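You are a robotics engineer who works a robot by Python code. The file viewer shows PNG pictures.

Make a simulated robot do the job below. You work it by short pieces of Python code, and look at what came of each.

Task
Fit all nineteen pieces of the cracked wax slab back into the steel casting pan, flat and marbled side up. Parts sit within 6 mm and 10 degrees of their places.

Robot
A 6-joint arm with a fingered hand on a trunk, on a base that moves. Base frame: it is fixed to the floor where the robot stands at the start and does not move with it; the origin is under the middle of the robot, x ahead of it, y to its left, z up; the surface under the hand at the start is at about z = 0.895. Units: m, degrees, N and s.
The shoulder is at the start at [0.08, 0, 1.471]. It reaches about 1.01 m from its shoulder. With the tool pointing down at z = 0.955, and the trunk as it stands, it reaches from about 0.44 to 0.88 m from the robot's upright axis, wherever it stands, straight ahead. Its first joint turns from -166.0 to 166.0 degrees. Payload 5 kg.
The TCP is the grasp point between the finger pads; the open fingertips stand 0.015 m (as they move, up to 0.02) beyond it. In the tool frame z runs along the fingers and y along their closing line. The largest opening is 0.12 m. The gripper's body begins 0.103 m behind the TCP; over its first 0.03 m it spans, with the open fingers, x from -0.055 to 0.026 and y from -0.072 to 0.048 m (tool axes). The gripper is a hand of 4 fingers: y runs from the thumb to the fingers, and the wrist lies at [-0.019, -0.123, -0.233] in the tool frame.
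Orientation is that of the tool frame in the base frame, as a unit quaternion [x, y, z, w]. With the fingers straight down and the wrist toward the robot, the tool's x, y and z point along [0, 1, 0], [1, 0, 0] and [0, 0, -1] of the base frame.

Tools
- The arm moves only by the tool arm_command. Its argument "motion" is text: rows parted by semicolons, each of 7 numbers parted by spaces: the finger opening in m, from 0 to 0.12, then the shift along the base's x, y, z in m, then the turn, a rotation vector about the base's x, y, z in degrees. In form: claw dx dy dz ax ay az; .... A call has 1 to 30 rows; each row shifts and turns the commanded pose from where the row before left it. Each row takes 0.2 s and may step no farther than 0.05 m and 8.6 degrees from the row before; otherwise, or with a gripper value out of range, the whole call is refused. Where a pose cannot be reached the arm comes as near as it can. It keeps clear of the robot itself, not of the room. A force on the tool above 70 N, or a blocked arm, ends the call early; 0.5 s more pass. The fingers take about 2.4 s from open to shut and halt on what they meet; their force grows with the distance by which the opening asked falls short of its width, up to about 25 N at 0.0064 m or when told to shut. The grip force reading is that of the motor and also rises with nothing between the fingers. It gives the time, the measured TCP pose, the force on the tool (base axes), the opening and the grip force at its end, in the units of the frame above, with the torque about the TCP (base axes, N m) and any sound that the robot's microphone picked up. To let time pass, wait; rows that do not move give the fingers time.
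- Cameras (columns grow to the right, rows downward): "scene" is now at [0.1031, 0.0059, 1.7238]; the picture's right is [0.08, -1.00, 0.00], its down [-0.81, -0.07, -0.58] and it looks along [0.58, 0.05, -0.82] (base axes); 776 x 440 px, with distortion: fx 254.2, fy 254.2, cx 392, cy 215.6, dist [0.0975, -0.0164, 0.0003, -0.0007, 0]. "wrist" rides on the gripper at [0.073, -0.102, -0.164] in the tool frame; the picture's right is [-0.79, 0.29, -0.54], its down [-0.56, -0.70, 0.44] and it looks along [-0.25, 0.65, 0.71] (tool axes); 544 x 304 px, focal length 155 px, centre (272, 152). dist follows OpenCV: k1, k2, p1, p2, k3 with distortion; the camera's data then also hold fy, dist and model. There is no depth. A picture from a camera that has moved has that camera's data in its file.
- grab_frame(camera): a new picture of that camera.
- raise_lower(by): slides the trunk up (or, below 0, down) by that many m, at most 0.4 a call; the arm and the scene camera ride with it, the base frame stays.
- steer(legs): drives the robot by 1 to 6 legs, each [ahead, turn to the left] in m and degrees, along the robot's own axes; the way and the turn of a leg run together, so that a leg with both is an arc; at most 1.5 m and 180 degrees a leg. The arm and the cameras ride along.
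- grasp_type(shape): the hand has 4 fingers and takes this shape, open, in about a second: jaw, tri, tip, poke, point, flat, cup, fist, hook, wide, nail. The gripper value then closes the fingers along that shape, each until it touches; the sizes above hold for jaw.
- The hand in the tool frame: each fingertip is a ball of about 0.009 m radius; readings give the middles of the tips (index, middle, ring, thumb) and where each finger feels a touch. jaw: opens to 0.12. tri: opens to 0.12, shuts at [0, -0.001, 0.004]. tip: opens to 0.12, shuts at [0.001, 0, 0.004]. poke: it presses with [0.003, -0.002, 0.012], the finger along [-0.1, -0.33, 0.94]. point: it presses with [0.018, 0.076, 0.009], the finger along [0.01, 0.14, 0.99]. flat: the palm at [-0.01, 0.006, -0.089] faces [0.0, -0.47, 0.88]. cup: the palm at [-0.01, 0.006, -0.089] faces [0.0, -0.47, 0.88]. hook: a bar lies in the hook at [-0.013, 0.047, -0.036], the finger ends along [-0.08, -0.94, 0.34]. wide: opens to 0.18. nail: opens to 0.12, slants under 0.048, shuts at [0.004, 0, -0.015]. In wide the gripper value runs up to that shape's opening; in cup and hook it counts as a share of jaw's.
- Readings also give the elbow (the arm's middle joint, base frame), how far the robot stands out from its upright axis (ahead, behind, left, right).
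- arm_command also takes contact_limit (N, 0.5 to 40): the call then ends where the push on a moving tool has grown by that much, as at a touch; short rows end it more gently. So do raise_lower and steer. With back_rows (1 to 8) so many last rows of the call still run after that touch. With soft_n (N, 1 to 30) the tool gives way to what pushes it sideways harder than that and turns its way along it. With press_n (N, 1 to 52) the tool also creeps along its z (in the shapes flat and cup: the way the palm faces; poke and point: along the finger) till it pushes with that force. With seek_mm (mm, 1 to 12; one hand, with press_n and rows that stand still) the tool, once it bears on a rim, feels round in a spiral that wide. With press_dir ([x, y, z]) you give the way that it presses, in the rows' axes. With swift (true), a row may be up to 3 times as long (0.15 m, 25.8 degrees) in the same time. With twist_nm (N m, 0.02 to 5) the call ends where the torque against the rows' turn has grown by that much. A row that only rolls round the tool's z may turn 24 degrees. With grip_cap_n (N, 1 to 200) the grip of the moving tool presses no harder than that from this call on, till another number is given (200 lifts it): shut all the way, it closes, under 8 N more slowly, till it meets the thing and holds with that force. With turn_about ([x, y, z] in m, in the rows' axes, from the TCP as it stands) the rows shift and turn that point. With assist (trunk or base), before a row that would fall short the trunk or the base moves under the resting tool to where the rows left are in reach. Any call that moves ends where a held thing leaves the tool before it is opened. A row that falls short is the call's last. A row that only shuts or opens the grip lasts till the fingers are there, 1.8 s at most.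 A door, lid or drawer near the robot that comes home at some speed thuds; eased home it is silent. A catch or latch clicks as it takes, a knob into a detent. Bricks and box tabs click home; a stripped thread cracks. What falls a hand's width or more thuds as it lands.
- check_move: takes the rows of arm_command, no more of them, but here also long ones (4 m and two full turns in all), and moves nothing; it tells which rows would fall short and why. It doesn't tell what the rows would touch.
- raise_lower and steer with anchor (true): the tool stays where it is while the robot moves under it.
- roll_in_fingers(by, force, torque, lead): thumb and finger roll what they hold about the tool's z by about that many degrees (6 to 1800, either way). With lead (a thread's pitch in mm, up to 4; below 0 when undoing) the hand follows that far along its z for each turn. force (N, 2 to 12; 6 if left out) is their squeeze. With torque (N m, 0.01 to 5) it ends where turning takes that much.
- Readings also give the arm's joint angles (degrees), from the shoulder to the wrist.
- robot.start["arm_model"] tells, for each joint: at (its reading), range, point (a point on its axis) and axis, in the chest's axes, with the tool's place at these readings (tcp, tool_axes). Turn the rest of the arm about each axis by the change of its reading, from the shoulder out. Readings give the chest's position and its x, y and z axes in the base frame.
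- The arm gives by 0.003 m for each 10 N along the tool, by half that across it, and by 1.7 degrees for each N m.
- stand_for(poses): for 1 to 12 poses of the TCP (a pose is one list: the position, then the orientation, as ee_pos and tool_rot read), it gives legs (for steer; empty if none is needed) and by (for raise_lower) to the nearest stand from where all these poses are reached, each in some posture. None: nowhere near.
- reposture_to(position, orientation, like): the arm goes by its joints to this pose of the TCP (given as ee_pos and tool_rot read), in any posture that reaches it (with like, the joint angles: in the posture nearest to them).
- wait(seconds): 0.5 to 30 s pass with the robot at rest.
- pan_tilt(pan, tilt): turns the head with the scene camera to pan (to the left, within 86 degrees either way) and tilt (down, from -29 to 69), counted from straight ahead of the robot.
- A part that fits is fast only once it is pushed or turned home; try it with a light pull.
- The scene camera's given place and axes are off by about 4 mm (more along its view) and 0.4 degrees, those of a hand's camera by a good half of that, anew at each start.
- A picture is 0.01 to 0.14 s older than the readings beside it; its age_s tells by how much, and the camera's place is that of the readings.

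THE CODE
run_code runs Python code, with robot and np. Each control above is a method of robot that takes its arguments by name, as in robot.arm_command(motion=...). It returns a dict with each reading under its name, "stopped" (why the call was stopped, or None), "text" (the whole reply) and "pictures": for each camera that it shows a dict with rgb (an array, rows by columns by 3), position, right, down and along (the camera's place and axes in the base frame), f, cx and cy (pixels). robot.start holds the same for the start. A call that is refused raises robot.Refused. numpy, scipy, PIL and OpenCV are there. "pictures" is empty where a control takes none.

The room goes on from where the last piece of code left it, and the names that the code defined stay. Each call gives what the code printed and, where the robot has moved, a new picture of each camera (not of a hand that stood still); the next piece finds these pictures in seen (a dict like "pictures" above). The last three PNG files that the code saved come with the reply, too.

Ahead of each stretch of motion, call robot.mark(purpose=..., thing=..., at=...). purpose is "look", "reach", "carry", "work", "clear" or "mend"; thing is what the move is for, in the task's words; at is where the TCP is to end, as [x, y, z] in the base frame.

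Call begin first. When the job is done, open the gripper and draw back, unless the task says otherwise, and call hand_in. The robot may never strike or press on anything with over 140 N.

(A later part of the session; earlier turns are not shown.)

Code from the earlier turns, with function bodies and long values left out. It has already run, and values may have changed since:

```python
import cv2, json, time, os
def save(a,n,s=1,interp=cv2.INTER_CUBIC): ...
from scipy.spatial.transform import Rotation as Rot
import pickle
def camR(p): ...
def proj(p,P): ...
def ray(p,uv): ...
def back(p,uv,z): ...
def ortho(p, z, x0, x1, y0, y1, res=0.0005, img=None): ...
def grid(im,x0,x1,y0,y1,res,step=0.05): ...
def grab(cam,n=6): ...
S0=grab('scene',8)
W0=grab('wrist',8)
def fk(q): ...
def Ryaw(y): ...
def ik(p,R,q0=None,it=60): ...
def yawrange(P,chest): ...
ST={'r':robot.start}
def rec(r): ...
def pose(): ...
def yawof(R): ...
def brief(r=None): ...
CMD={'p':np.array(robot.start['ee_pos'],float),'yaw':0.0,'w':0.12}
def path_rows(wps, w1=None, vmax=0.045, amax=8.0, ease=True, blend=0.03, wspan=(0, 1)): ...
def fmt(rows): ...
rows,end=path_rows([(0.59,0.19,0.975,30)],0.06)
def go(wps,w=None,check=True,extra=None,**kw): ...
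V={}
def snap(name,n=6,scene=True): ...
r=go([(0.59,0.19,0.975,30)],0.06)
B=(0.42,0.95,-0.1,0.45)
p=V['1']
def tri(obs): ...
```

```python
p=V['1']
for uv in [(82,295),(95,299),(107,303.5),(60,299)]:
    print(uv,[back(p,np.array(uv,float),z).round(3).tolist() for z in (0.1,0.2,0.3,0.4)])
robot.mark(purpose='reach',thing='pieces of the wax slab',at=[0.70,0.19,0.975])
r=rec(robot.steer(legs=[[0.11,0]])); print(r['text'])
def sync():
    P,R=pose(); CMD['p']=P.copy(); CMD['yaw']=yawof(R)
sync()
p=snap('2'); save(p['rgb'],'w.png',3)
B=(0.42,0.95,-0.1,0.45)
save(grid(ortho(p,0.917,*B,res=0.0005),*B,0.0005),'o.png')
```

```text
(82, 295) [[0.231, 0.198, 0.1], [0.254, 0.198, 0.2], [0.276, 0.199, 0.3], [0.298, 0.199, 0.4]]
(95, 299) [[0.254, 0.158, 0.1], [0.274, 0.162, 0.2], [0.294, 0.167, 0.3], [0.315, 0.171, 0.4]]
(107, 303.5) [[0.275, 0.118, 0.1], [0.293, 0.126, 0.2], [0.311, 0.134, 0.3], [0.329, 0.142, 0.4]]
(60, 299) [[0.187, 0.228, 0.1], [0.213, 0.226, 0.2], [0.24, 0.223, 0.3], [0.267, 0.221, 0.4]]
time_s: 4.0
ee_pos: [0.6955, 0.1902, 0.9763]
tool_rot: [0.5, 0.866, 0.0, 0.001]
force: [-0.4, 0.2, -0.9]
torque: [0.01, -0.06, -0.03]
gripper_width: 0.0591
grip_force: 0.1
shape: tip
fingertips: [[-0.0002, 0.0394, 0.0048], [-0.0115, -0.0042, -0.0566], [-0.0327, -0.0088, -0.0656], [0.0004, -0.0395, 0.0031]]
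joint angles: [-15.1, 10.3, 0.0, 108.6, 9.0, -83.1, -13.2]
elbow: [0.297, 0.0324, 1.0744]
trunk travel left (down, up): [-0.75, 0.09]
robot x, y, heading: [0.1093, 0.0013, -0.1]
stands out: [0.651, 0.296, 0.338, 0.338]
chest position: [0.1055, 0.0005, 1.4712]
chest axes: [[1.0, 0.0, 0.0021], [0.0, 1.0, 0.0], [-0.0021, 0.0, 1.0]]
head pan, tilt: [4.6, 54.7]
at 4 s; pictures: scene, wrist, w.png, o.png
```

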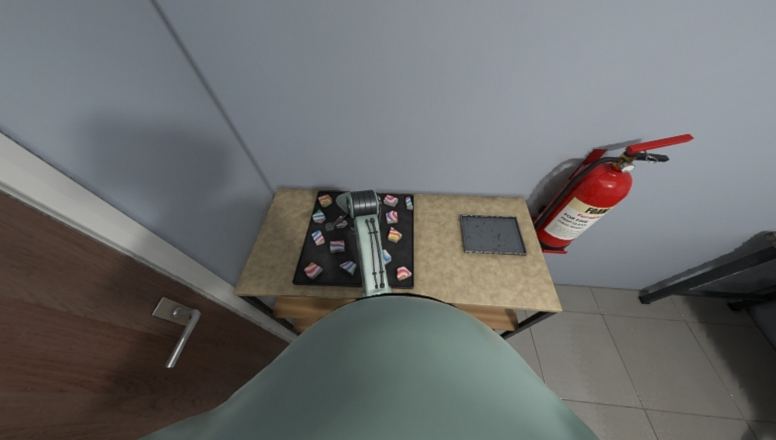

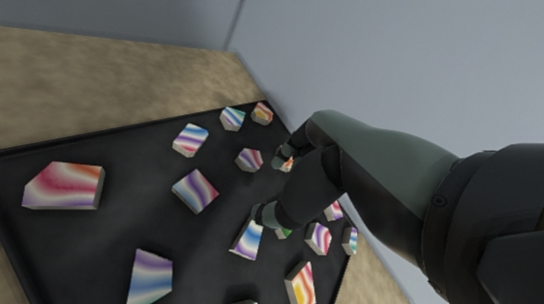

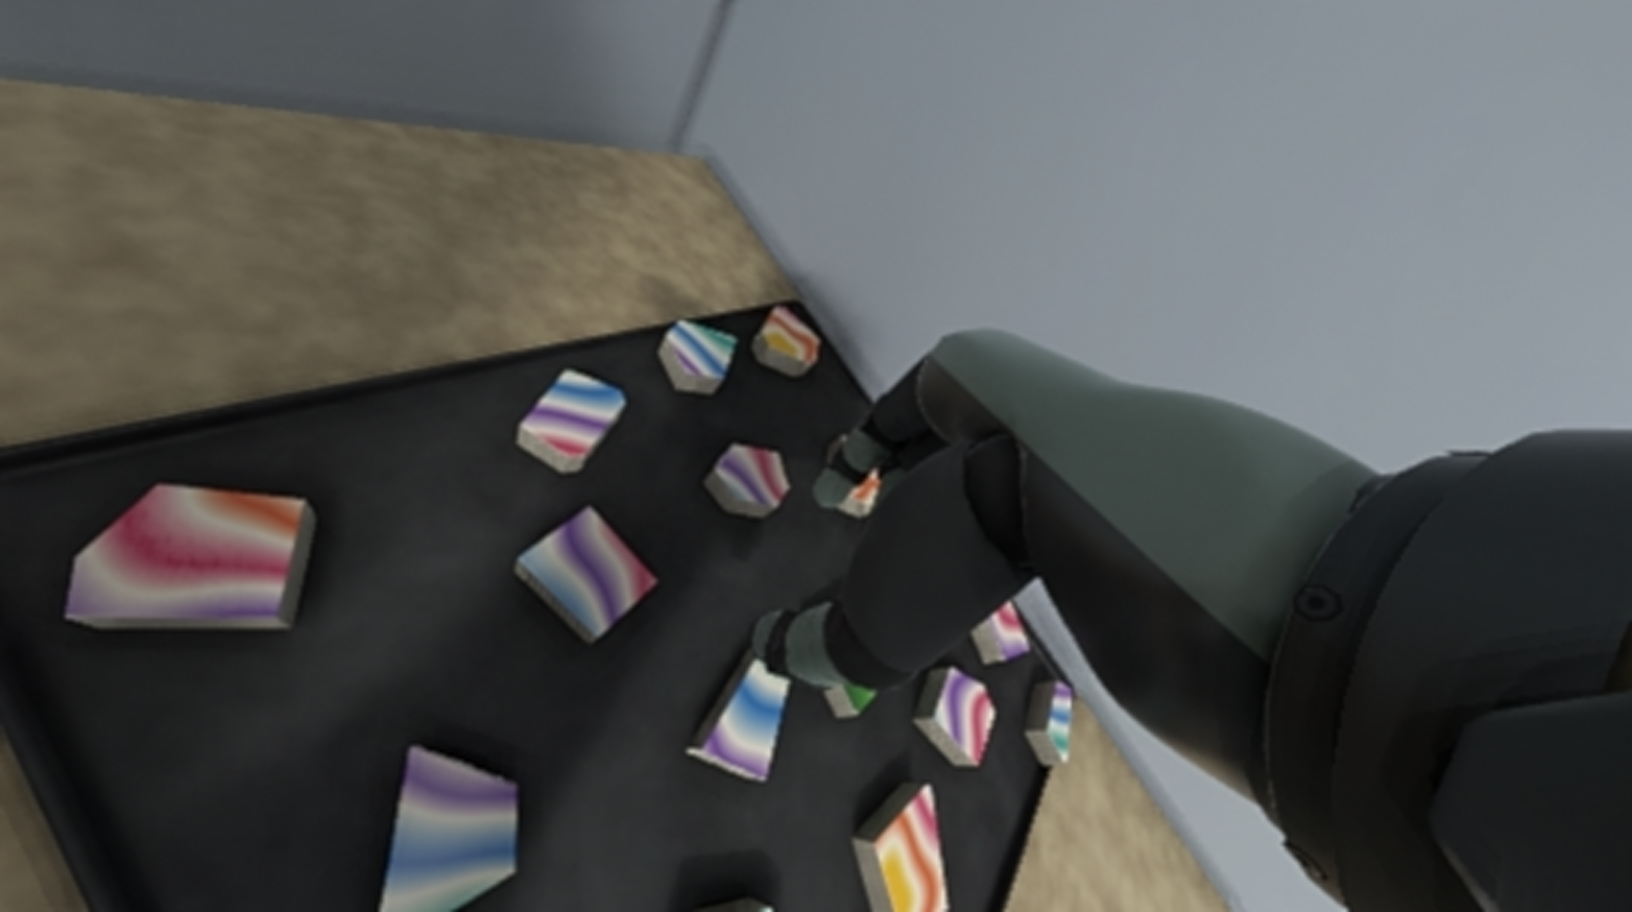

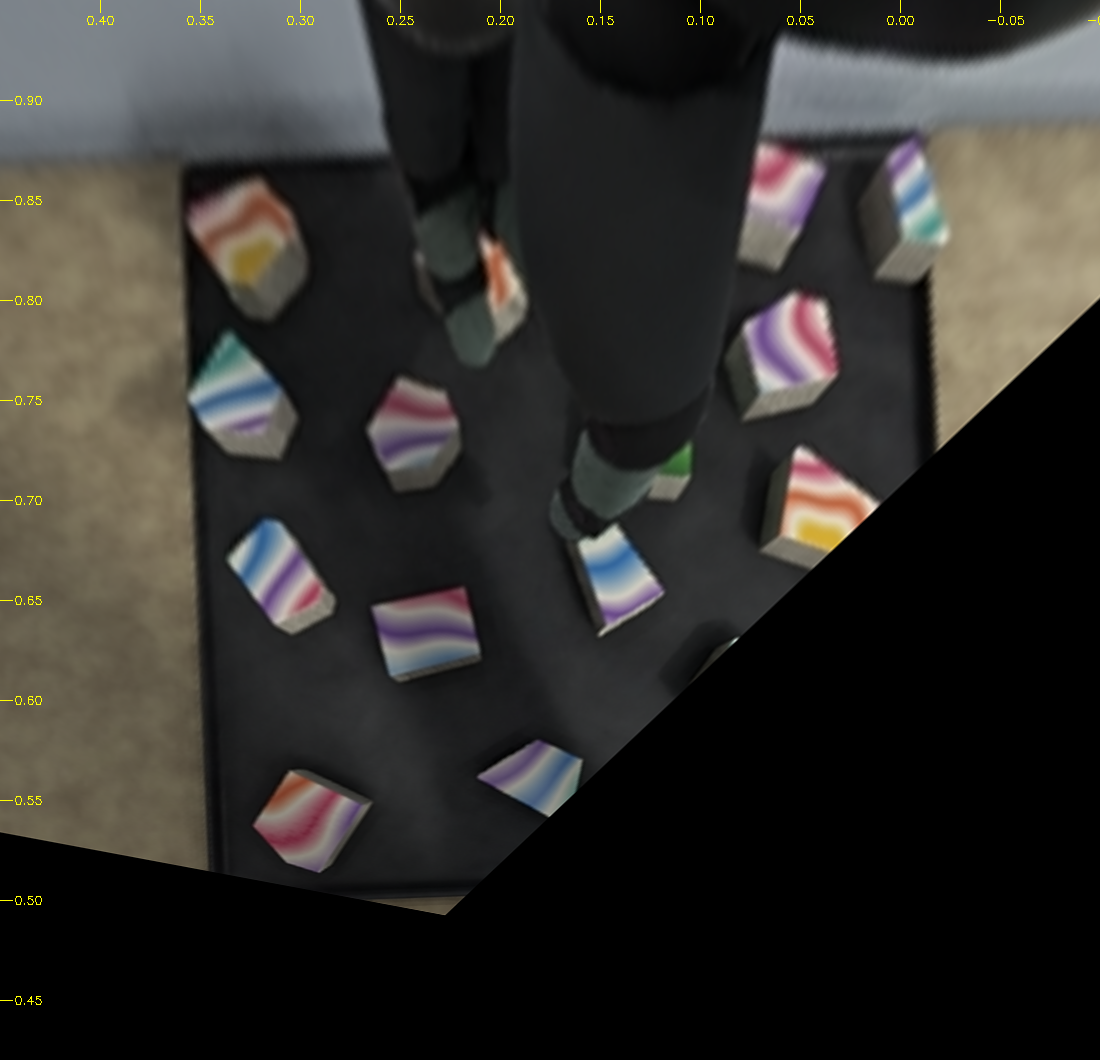

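```python
robot.mark(purpose='look',thing='pieces of the wax slab',at=[0.80,0.15,0.972])
r=go([(0.80,0.15,0.972,-35)]); brief(); p=snap('3'); 
B=(0.6,0.95,-0.1,0.45)
o1=grid(ortho(p,0.917,*B,res=0.0005),*B,0.0005)
robot.mark(purpose='look',thing='pieces of the wax slab',at=[0.80,-0.06,0.972])
r=go([(0.805,-0.06,0.972,-35)]); brief(); p=snap('4'); 
o2=grid(ortho(p,0.917,*B,res=0.0005),*B,0.0005)
save(o1,'o1.png'); save(o2,'o2.png')
```

```text
t 6.4 pos [0.8017, 0.1492, 0.971] yaw -35.0 tilt [-0.4  0.2] F [0.6, -0.5, -0.3] w 0.0591 gf 0.0 stop None chest [0.1102, 0.0002, 1.4693] q [-22.0, 25.5, 0.0, 85.3, -30.1, -88.9, 51.6]
t 8.1 pos [0.8078, -0.06, 0.9728] yaw -34.8 tilt [-0.4  0.2] F [-0.4, -0.3, 0.0] w 0.0591 gf 0.0 stop None chest [0.1103, -0.0001, 1.4693] q [0.7, 21.0, 0.0, 92.7, -19.8, -82.6, 31.2]
at 8 s; pictures: scene, wrist, o1.png, o2.png
```

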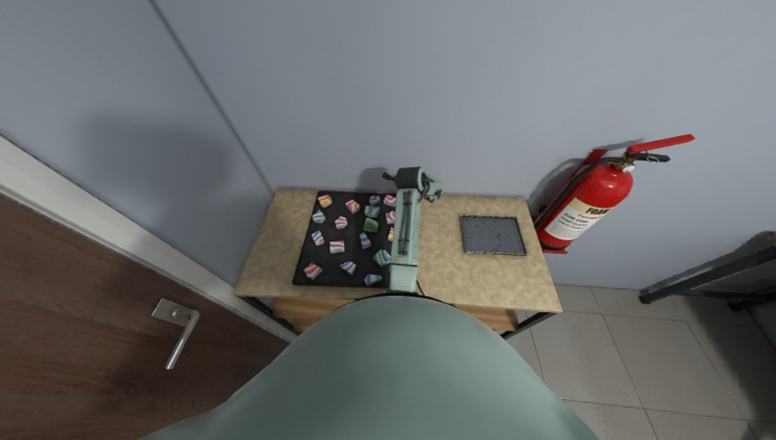

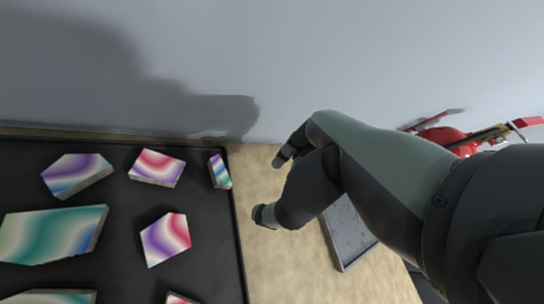

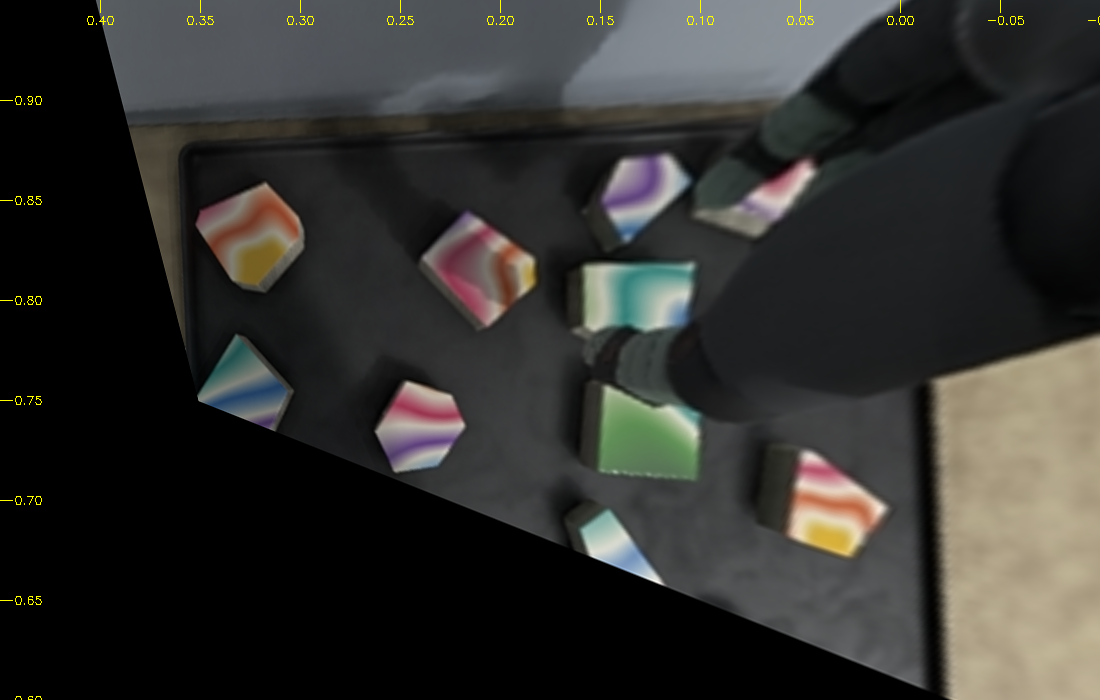

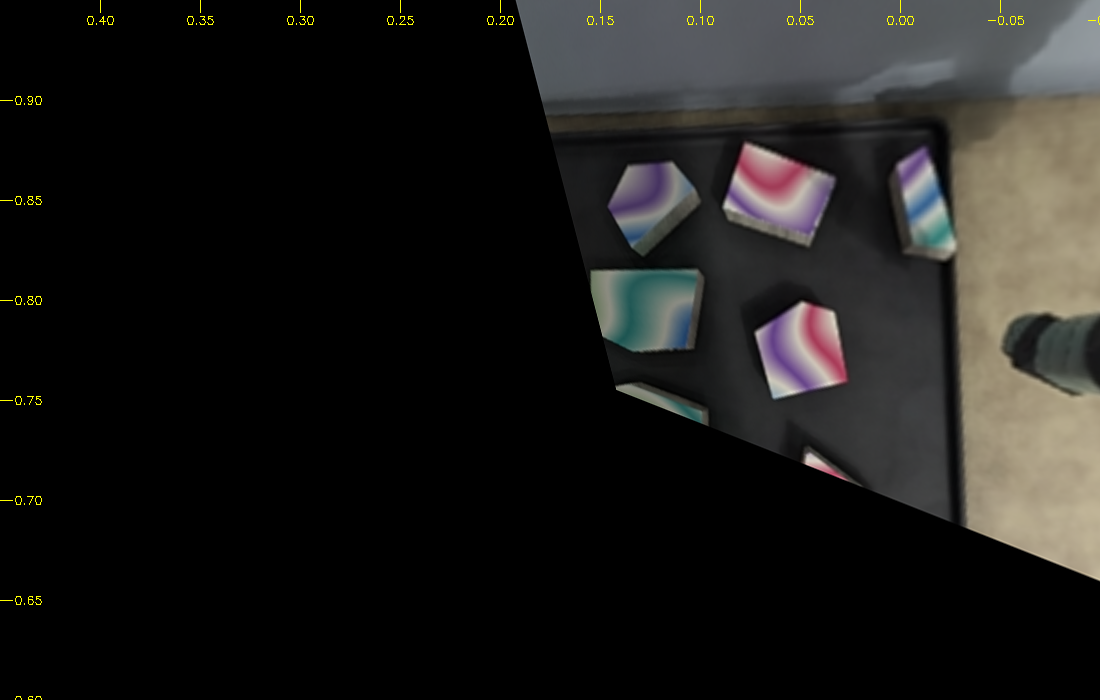

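```python
robot.mark(purpose='look',thing='pieces of the wax slab',at=[0.61,-0.055,0.975])
r=go([(0.608,-0.055,0.975,-18)]); brief(); p=snap('5'); 
B=(0.45,0.95,-0.1,0.35)
save(grid(ortho(p,0.917,*B,res=0.0005),*B,0.0005),'o1.png')
pickle.dump(V,open('V.pkl','wb'))
for k in '012345':
    p=V[k]; R=Rot.from_quat(p['rot']).as_matrix()
    print(k,(R.T@(p['position']-p['ee'])).round(4),(camR(p)@R).round(3).tolist())
```

```text
t 9.7 pos [0.6117, -0.0555, 0.9739] yaw -18.1 tilt [-0.1  0.1] F [-0.7, 0.0, -0.2] w 0.0591 gf 0.1 stop None chest [0.11, -0.0001, 1.4693] q [6.8, -6.6, 0.0, 128.0, -6.8, -85.1, 9.7]
0 [ 0.0749 -0.1019 -0.163 ] [[-0.79, 0.289, -0.541], [-0.559, -0.702, 0.442], [-0.252, 0.651, 0.716]]
1 [ 0.073  -0.1014 -0.1633] [[-0.789, 0.291, -0.541], [-0.561, -0.7, 0.442], [-0.251, 0.652, 0.715]]
2 [ 0.0723 -0.0999 -0.1632] [[-0.788, 0.291, -0.543], [-0.562, -0.7, 0.441], [-0.251, 0.653, 0.715]]
3 [ 0.0748 -0.1024 -0.1631] [[-0.788, 0.289, -0.543], [-0.561, -0.699, 0.444], [-0.251, 0.655, 0.713]]
4 [ 0.0747 -0.1024 -0.1618] [[-0.79, 0.288, -0.542], [-0.56, -0.699, 0.444], [-0.251, 0.654, 0.714]]
5 [ 0.0733 -0.1013 -0.1622] [[-0.787, 0.289, -0.545], [-0.562, -0.7, 0.441], [-0.253, 0.653, 0.713]]
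at 10 s; pictures: scene, wrist, o1.png
```

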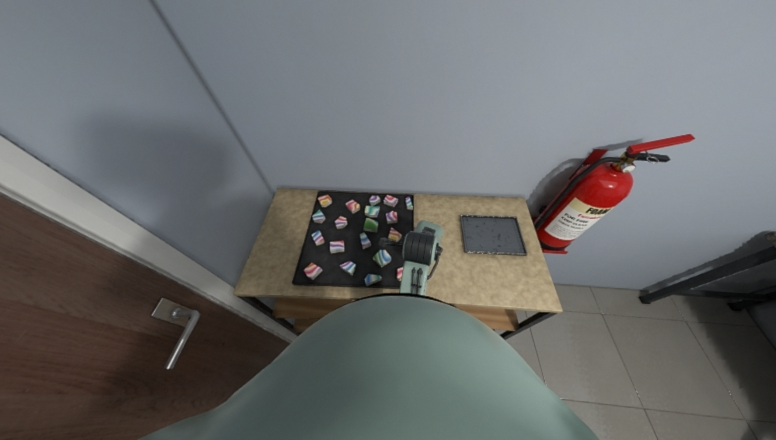

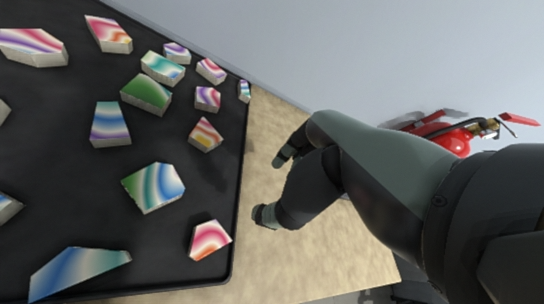

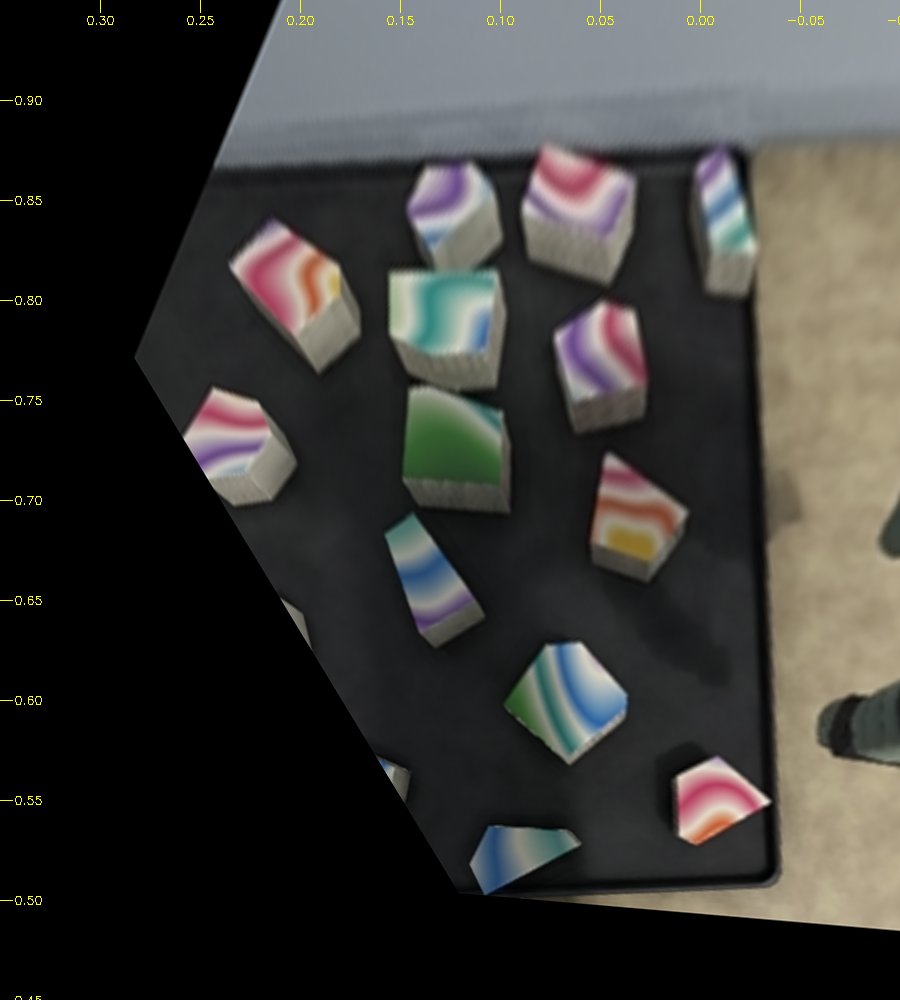

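```python
C0={1:(0.833,0.325),2:(0.755,0.33),3:(0.665,0.312),4:(0.538,0.295),5:(0.815,0.21),6:(0.737,0.24),7:(0.635,0.237),8:(0.558,0.183),9:(0.85,0.125),10:(0.795,0.128),11:(0.732,0.122),12:(0.663,0.138),13:(0.60,0.067),14:(0.522,0.09),15:(0.856,0.06),16:(0.775,0.05),17:(0.695,0.033),18:(0.852,-0.012),19:(0.55,-0.008)}
BEST={1:'3',2:'2',3:'2',4:'2',5:'3',6:'3',7:'2',8:'1',9:'4',10:'5',11:'5',12:'5',13:'5',14:'5',15:'4',16:'4',17:'3',18:'4',19:'5'}
def crop(p,c,z=0.917,h=0.04,res=0.0002,gain=True):
    o=ortho(p,z,c[0]-h+1e-9,c[0]+h,c[1]-h+1e-9,c[1]+h,res)
    if gain: o=o*(235/np.percentile(o.max(-1),98))
    return np.clip(o,0,255).astype(np.uint8).copy()
def sheet(ims,n):
    ims=list(ims)
    while len(ims)%n: ims.append(np.zeros_like(ims[0]))
    return np.vstack([np.hstack(ims[i:i+n]) for i in range(0,len(ims),n)])
ims=[]
for k in C0:
    o=crop(V[BEST[k]],C0[k]); cv2.putText(o,str(k),(5,25),0,0.8,(255,255,0),2); cv2.rectangle(o,(0,0),(399,399),(90,90,90),1); ims.append(o)
save(sheet(ims[:8],4),'a.png'); save(sheet(ims[8:16],4),'b.png'); save(sheet(ims[16:],4),'c.png')
```

```text
at 10 s; pictures: a.png, b.png, c.png
```

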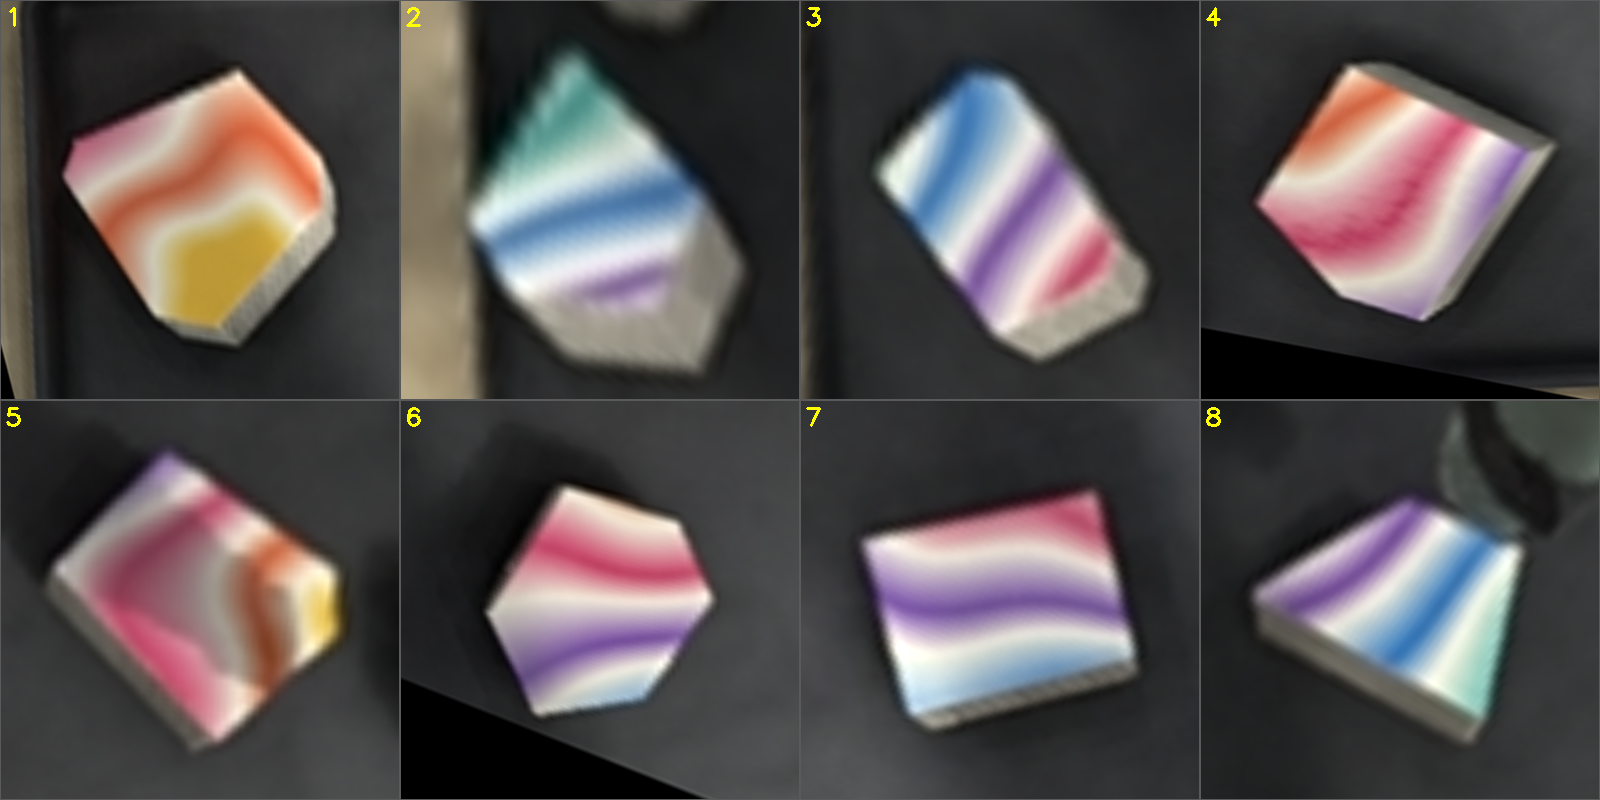

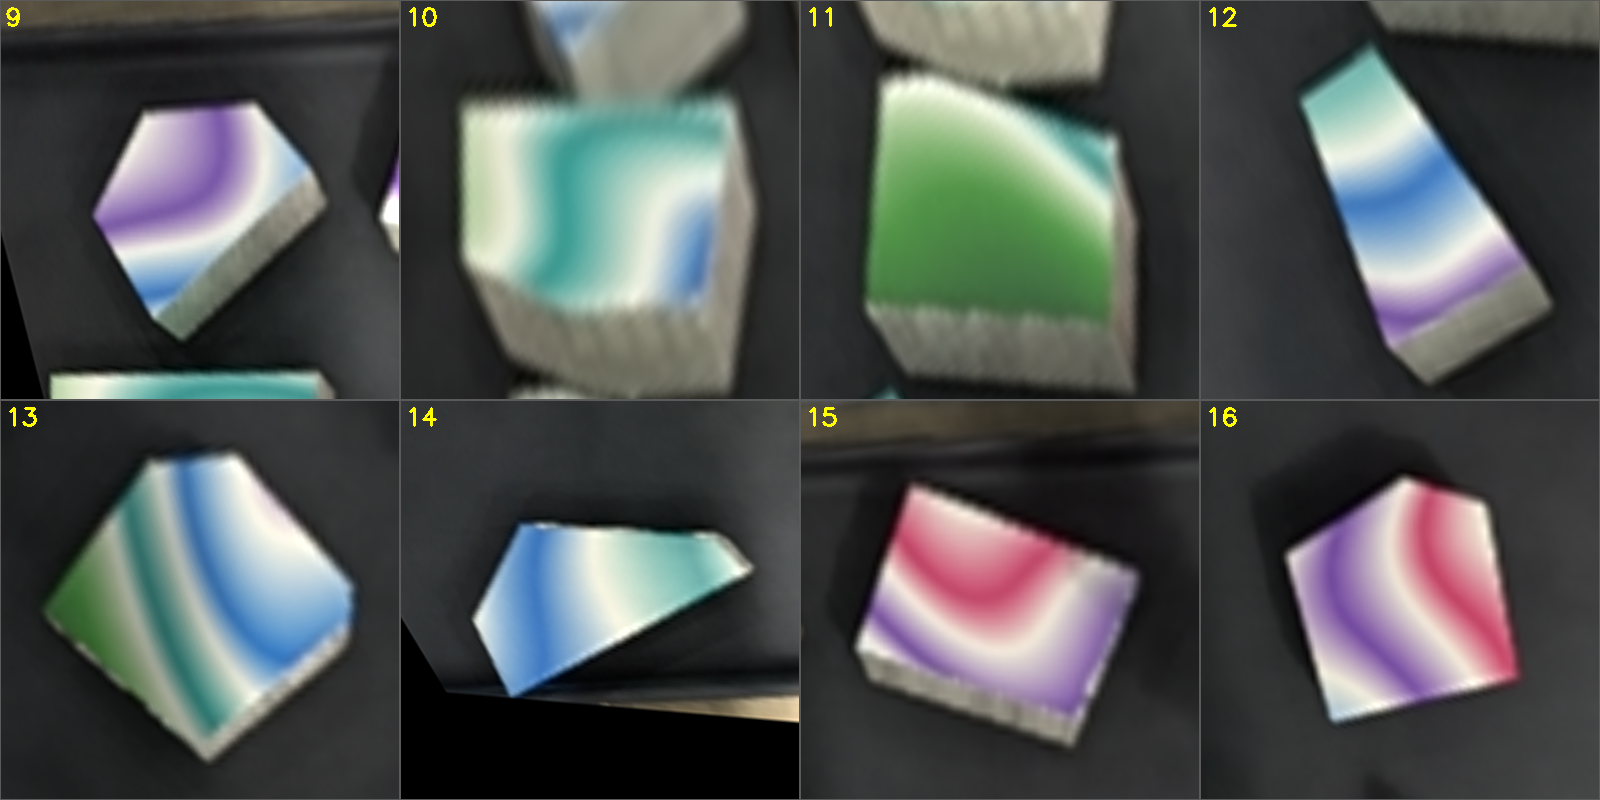

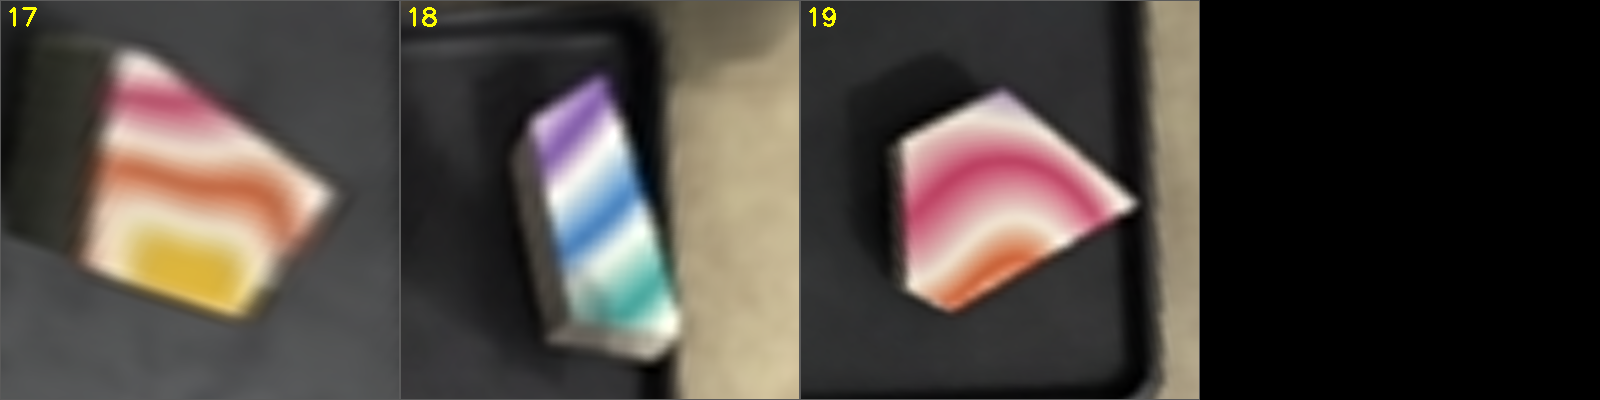

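```python
from scipy.optimize import least_squares
from scipy.ndimage import map_coordinates
PX={1:[(238,68),(318,158),(322,205),(220,325),(158,315),(62,176),(75,140)],
2:[(170,45),(300,190),(262,305),(130,298),(68,218)],
3:[(168,68),(205,75),(318,238),(308,275),(198,332),(75,175)],
4:[(150,65),(330,152),(225,320),(140,297),(55,203)],
5:[(168,50),(335,168),(338,235),(218,342),(55,170)],
6:[(165,85),(280,122),(313,198),(248,298),(138,315),(86,210)],
7:[(62,140),(297,90),(335,258),(110,312)],
8:[(55,195),(212,95),(322,145),(282,320)],
9:[(143,108),(255,100),(308,168),(155,315),(93,215)],
10:[(62,100),(330,100),(305,300),(160,310),(62,262)],
11:[(85,80),(130,72),(315,135),(310,325),(68,305)],
12:[(100,100),(172,42),(325,265),(190,345)],
13:[(150,60),(238,52),(352,185),(350,222),(210,340),(45,210)],
14:[(122,122),(320,135),(352,168),(112,297),(72,220)],
15:[(112,82),(340,172),(278,318),(58,245)],
16:[(205,75),(285,102),(320,278),(132,322),(85,155)],
17:[(118,52),(145,52),(335,195),(243,318),(82,262)],
18:[(205,72),(280,320),(270,335),(175,322),(130,125)],
19:[(203,87),(338,205),(150,312),(108,290),(102,142)]}
def area(P): return 0.5*np.sum(P[:,0]*np.roll(P[:,1],-1)-P[:,1]*np.roll(P[:,0],-1))
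def centroid(P):
    Q=np.roll(P,-1,0); c=P[:,0]*Q[:,1]-P[:,1]*Q[:,0]; return ((P+Q)*c[:,None]).sum(0)/(3*c.sum())
POLY={}
for k,v in PX.items():
    v=np.array(v,float); P=np.stack([C0[k][0]+0.04-v[:,1]*0.0002,C0[k][1]+0.04-v[:,0]*0.0002],1)
    POLY[k]=P if area(P)>0 else P[::-1].copy()
print('area mm2',sum(area(P) for P in POLY.values())*1e6)
def mkmask(poly,d=3):
    m=np.zeros((304,544),np.uint8); cv2.fillPoly(m,[np.round(np.array(poly)/3).astype(np.int32)],1); return cv2.dilate(m,np.ones((2*d+1,2*d+1),np.uint8))>0
HM6=mkmask([(1632,420),(1380,470),(1200,390),(1000,330),(940,335),(915,365),(865,420),(812,480),(820,508),(868,505),(835,600),(765,610),(750,640),(770,675),(860,692),(930,670),(1030,580),(1080,670),(1260,790),(1340,912),(1632,912)])
HM0=mkmask([(1632,420),(1380,470),(1200,390),(1000,330),(940,335),(915,365),(820,425),(820,450),(865,482),(880,490),(830,600),(760,660),(722,715),(730,755),(775,750),(870,680),(1030,580),(1080,670),(1260,790),(1340,912),(1632,912)])
for k in '12345': V[k]['mask']=HM6
V['0']['mask']=HM0
def corr(p,m,d=None):
    # m: mount correction (3 shift in camera axes, 3 rotation in camera axes, df, dcx, dcy); d: per view correction
    q=dict(p); R=camR(p); pos=np.array(p['position'])+R.T@m[:3]; R=Rot.from_rotvec(m[3:6]).as_matrix()@R
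    if d is not None: pos=pos+d[:3]; R=R@Rot.from_rotvec(d[3:6]).as_matrix().T
    q['position']=pos; q['right'],q['down'],q['along']=R; q['f']=p['f']*(1+m[6]); q['cx']=p['cx']+m[7]; q['cy']=p['cy']+m[8]
    return q
def P3(P,z): return np.c_[P,np.full(len(P),z)]
def hull2(p,P,zt,zb):
    uv=np.vstack([proj(p,P3(P,zt)),proj(p,P3(P,zb))]).astype(np.float32); return cv2.convexHull(uv)[:,0]
def infront(p,P,z): return (((P3(P,z)-p['position'])@camR(p)[2])>0.03).all()
TS=np.arange(-4,4.01,0.25)
def edgepos(img,uv,n,rng=1.5):
    # n points outward; gives the offset of the edge along n, and the contrast
    pts=uv[None]+TS[:,None]*n[None]
    pr=np.stack([map_coordinates(img[...,c],[pts[:,1],pts[:,0]],order=1,mode='nearest') for c in range(3)],1)
    g=np.linalg.norm(pr[4:]-pr[:-4],axis=1); tg=TS[2:-2]
    ok=np.abs(tg)<=rng; i=np.argmax(np.where(ok,g,0)); t0=tg[i]
    for _ in range(2):
        ci=np.array([np.interp(t0-1.5,TS,pr[:,c]) for c in range(3)]); co=np.array([np.interp(t0+1.5,TS,pr[:,c]) for c in range(3)])
        d=ci-co; c2=d@d
        if c2<1: return None
        s=(pr-co)@d/c2-0.5; j=np.where((s[:-1]>0)&(s[1:]<=0))[0]
        if len(j)==0: return None
        tt=TS[j]+0.25*s[j]/(s[j]-s[j+1]); t0=tt[np.argmin(np.abs(tt-t0))]
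    if abs(t0)>rng+0.5: return None
    return t0,np.sqrt(c2),ci,co
def measure(p,k,polys,zt,zb,rng=1.5,zs=None,step=1.5):
    P=polys[k]; out=[]
    if not infront(p,P,zt) or not infront(p,P,zb): return out
    T=proj(p,P3(P,zt)); Bm=proj(p,P3(P,zb)); c=proj(p,np.r_[centroid(P),zt]); n=len(P); H,W=p['rgb'].shape[:2]
    others=[]
    for j,Q in polys.items():
        z1,z0=(zt,zb) if zs is None or j not in zs else zs[j]
        if j!=k and np.linalg.norm(centroid(Q)-centroid(P))<0.12 and infront(p,Q,z1): others.append(hull2(p,Q,z1,z0))
    for i in range(n):
        a,b=P[i],P[(i+1)%n]; e=b-a; nw=np.array([e[1],-e[0]])/np.linalg.norm(e)
        facing=(p['position'][:2]-a)@nw>0
        d=T[(i+1)%n]-T[i]; L=np.linalg.norm(d)
        if L<4.0: continue
        nn=np.array([d[1],-d[0]])/L
        if nn@(T[i]-c)<0: nn=-nn
        sw=nn@((Bm[i]+Bm[(i+1)%n])/2-T[i])
        todo=[]
        if not facing or sw<0.25: todo=[(0,T,'sil')]
        elif sw>3.0: todo=[(0,T,'top'),(1,Bm,'bot')]
        for lev,U,kind in todo:
            d=U[(i+1)%n]-U[i]; L=np.linalg.norm(d)
            if L<4.0: continue
            n2=np.array([d[1],-d[0]])/L; n2*=np.sign(n2@nn)
            for s in np.linspace(1.8/L,1-1.8/L,max(1,int((L-3.6)/step)+1)):
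                uv=U[i]+s*d
                if not(3<uv[0]<W-4 and 3<uv[1]<H-4): continue
                if 'mask' in p and p['mask'][int(round(uv[1])),int(round(uv[0]))]: continue
                if any(cv2.pointPolygonTest(h,(float(uv[0]),float(uv[1])),True)>-2.5 for h in others): continue
                m=edgepos(p['rgb'],uv,n2,rng)
                if m is None: continue
                t,con,ci,co=m
                if con<45: continue
                if kind!='top' and (co.max()>85 or ci.max()<co.max()+25): continue
                if kind=='top' and ci.max()<co.max()+10: continue
                out.append((k,i,lev,uv+t*n2,n2,kind,con))
    return out
VK=list('012345')
G={'m':np.zeros(9),'zt':0.917,'zb':0.897,'bias':0.0,'d':{v:np.zeros(6) for v in VK}}
G['m'][7:9]=-0.5
def cam(v): return corr(V[v],G['m'],G['d'].get(v))
def bundle(rng,sp=0.0006,sr=0.0015):
    obs={v:[o for k in POLY for o in measure(cam(v),k,POLY,G['zt'],G['zb'],rng)] for v in VK}
    ks=list(POLY); off=dict(zip(ks,np.r_[0,np.cumsum([len(POLY[k]) for k in ks])]))
    X0=np.vstack([POLY[k] for k in ks]); pre={}
    for v in VK:
        o=obs[v]; pre[v]=(np.array([off[a[0]]+a[1] for a in o]),np.array([off[a[0]]+(a[1]+1)%len(POLY[a[0]]) for a in o]),np.array([a[2] for a in o]),np.array([a[3] for a in o]),np.array([a[4] for a in o]),np.array([{'sil':1,'top':0.5,'bot':0.6}[a[5]] for a in o]),np.array([a[5]!='top' for a in o]))
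    x0=np.r_[G['m'],G['zt'],G['zb'],G['bias'],np.concatenate([G['d'][v] for v in VK]),X0.ravel()]
    def res(x,parts=False):
        m=x[:9]; zt,zb,bias=x[9:12]; D=x[12:12+6*len(VK)].reshape(-1,6); X=x[12+6*len(VK):].reshape(-1,2); rr=[]
        for v,d in zip(VK,D):
            p=corr(V[v],m,d); ia,ib,lev,uv,n,w,bb=pre[v]; z=np.where(lev==0,zt,zb)
            a=proj(p,np.c_[X[ia],z]); b=proj(p,np.c_[X[ib],z]); e=b-a; nn=np.stack([e[:,1],-e[:,0]],1)/np.linalg.norm(e,axis=1)[:,None]; nn*=np.sign((nn*n).sum(1))[:,None]
            rr.append((((uv-a)*nn).sum(1)-bias*bb)*w/0.25)
        if parts: return rr
        pri=np.r_[m[:3]/0.002,m[3:6]/0.004,m[6]/0.002,(m[7:9]+0.5)/0.4,bias/0.3,(D[:,:3]/sp).ravel(),(D[:,3:]/sr).ravel(),(X-X0).ravel()/0.004]
        return np.r_[np.concatenate(rr),pri*2]
    sc=np.r_[[1e-3]*7,0.3,0.3,1e-3,1e-3,0.1,[1e-3]*(len(x0)-12)]
    s=least_squares(res,x0,x_scale=sc,loss='soft_l1',f_scale=1.5,max_nfev=15); x=s.x
    G['m']=x[:9]; G['zt'],G['zb'],G['bias']=x[9:12]
    for i,v in enumerate(VK): G['d'][v]=x[12+6*i:18+6*i]
    X=x[12+6*len(VK):].reshape(-1,2)
    for k in ks: POLY[k]=X[off[k]:off[k]+len(POLY[k])].copy()
    print('n',[len(obs[v]) for v in VK],'rms px',[round(float(np.sqrt(np.mean(r**2))*0.25),2) for r in res(x,True)],'zt %.4f zb %.4f bias %.2f'%(G['zt'],G['zb'],G['bias']))
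    return obs
t=time.time()
for rng in (2.5,2.0,1.5,1.0): obs=bundle(rng)
print(time.time()-t); print('mount',G['m'].round(4))
for v in VK: print(v,(G['d'][v]*1000).round(1))
print('area mm2',sum(area(P) for P in POLY.values())*1e6)
def draw(p,polys,zt,zb,s=3,box=None,gain=1.0,col=(255,255,0)):
    im=cv2.resize(np.clip(p['rgb']*gain,0,255).astype(np.uint8),None,fx=s,fy=s,interpolation=cv2.INTER_CUBIC)
    for k,P in polys.items():
        if not infront(p,P,zt): continue
        f=lambda U:np.round(((U+0.5)*s-0.5)*16).astype(np.int32)
        cv2.polylines(im,[f(proj(p,P3(P,zt)))],True,col,1,cv2.LINE_AA,4)
        if zb is not None: cv2.polylines(im,[f(hull2(p,P,zt,zb))],True,(0,255,255),1,cv2.LINE_AA,4)
    return im if box is None else im[box[1]*s:box[3]*s,box[0]*s:box[2]*s]
save(draw(cam('5'),POLY,G['zt'],G['zb'],5,(0,0,280,304)),'a.png'); save(draw(cam('2'),POLY,G['zt'],G['zb'],4,(0,80,380,304)),'b.png')
```

```text
area mm2 28816.36000000001
n [485, 458, 708, 598, 637, 825] rms px [0.51, 0.61, 0.46, 0.24, 0.19, 0.36] zt 0.9157 zb 0.8972 bias 0.01
n [426, 483, 730, 616, 631, 873] rms px [0.36, 0.33, 0.21, 0.22, 0.14, 0.28] zt 0.9148 zb 0.8967 bias 0.18
n [387, 495, 734, 655, 646, 893] rms px [0.15, 0.17, 0.18, 0.16, 0.09, 0.21] zt 0.9148 zb 0.8969 bias 0.26
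n [385, 493, 724, 650, 621, 878] rms px [0.14, 0.15, 0.14, 0.13, 0.09, 0.14] zt 0.9147 zb 0.8969 bias 0.26
58.836637020111084
mount [-7.000e-04  4.000e-04 -9.000e-04  3.800e-03  6.000e-04 -7.400e-03
 -0.000e+00 -5.249e-01 -4.648e-01]
0 [ 0.6 -0.6 -0.2 -1.  -0.   0.4]
1 [-0.4 -0.3 -0.1  0.2 -0.5  0.2]
2 [-1.5 -0.7  0.1 -0.4  0.9  0.1]
3 [ 0.5 -0.4 -0.8 -0.  -0.3 -0.4]
4 [ 0.9  0.   0.7  0.4 -0.2 -0. ]
5 [-0.2  2.3  0.2  0.5 -0.1 -1. ]
area mm2 28614.91440053966
at 10 s; pictures: a.png, b.png
```

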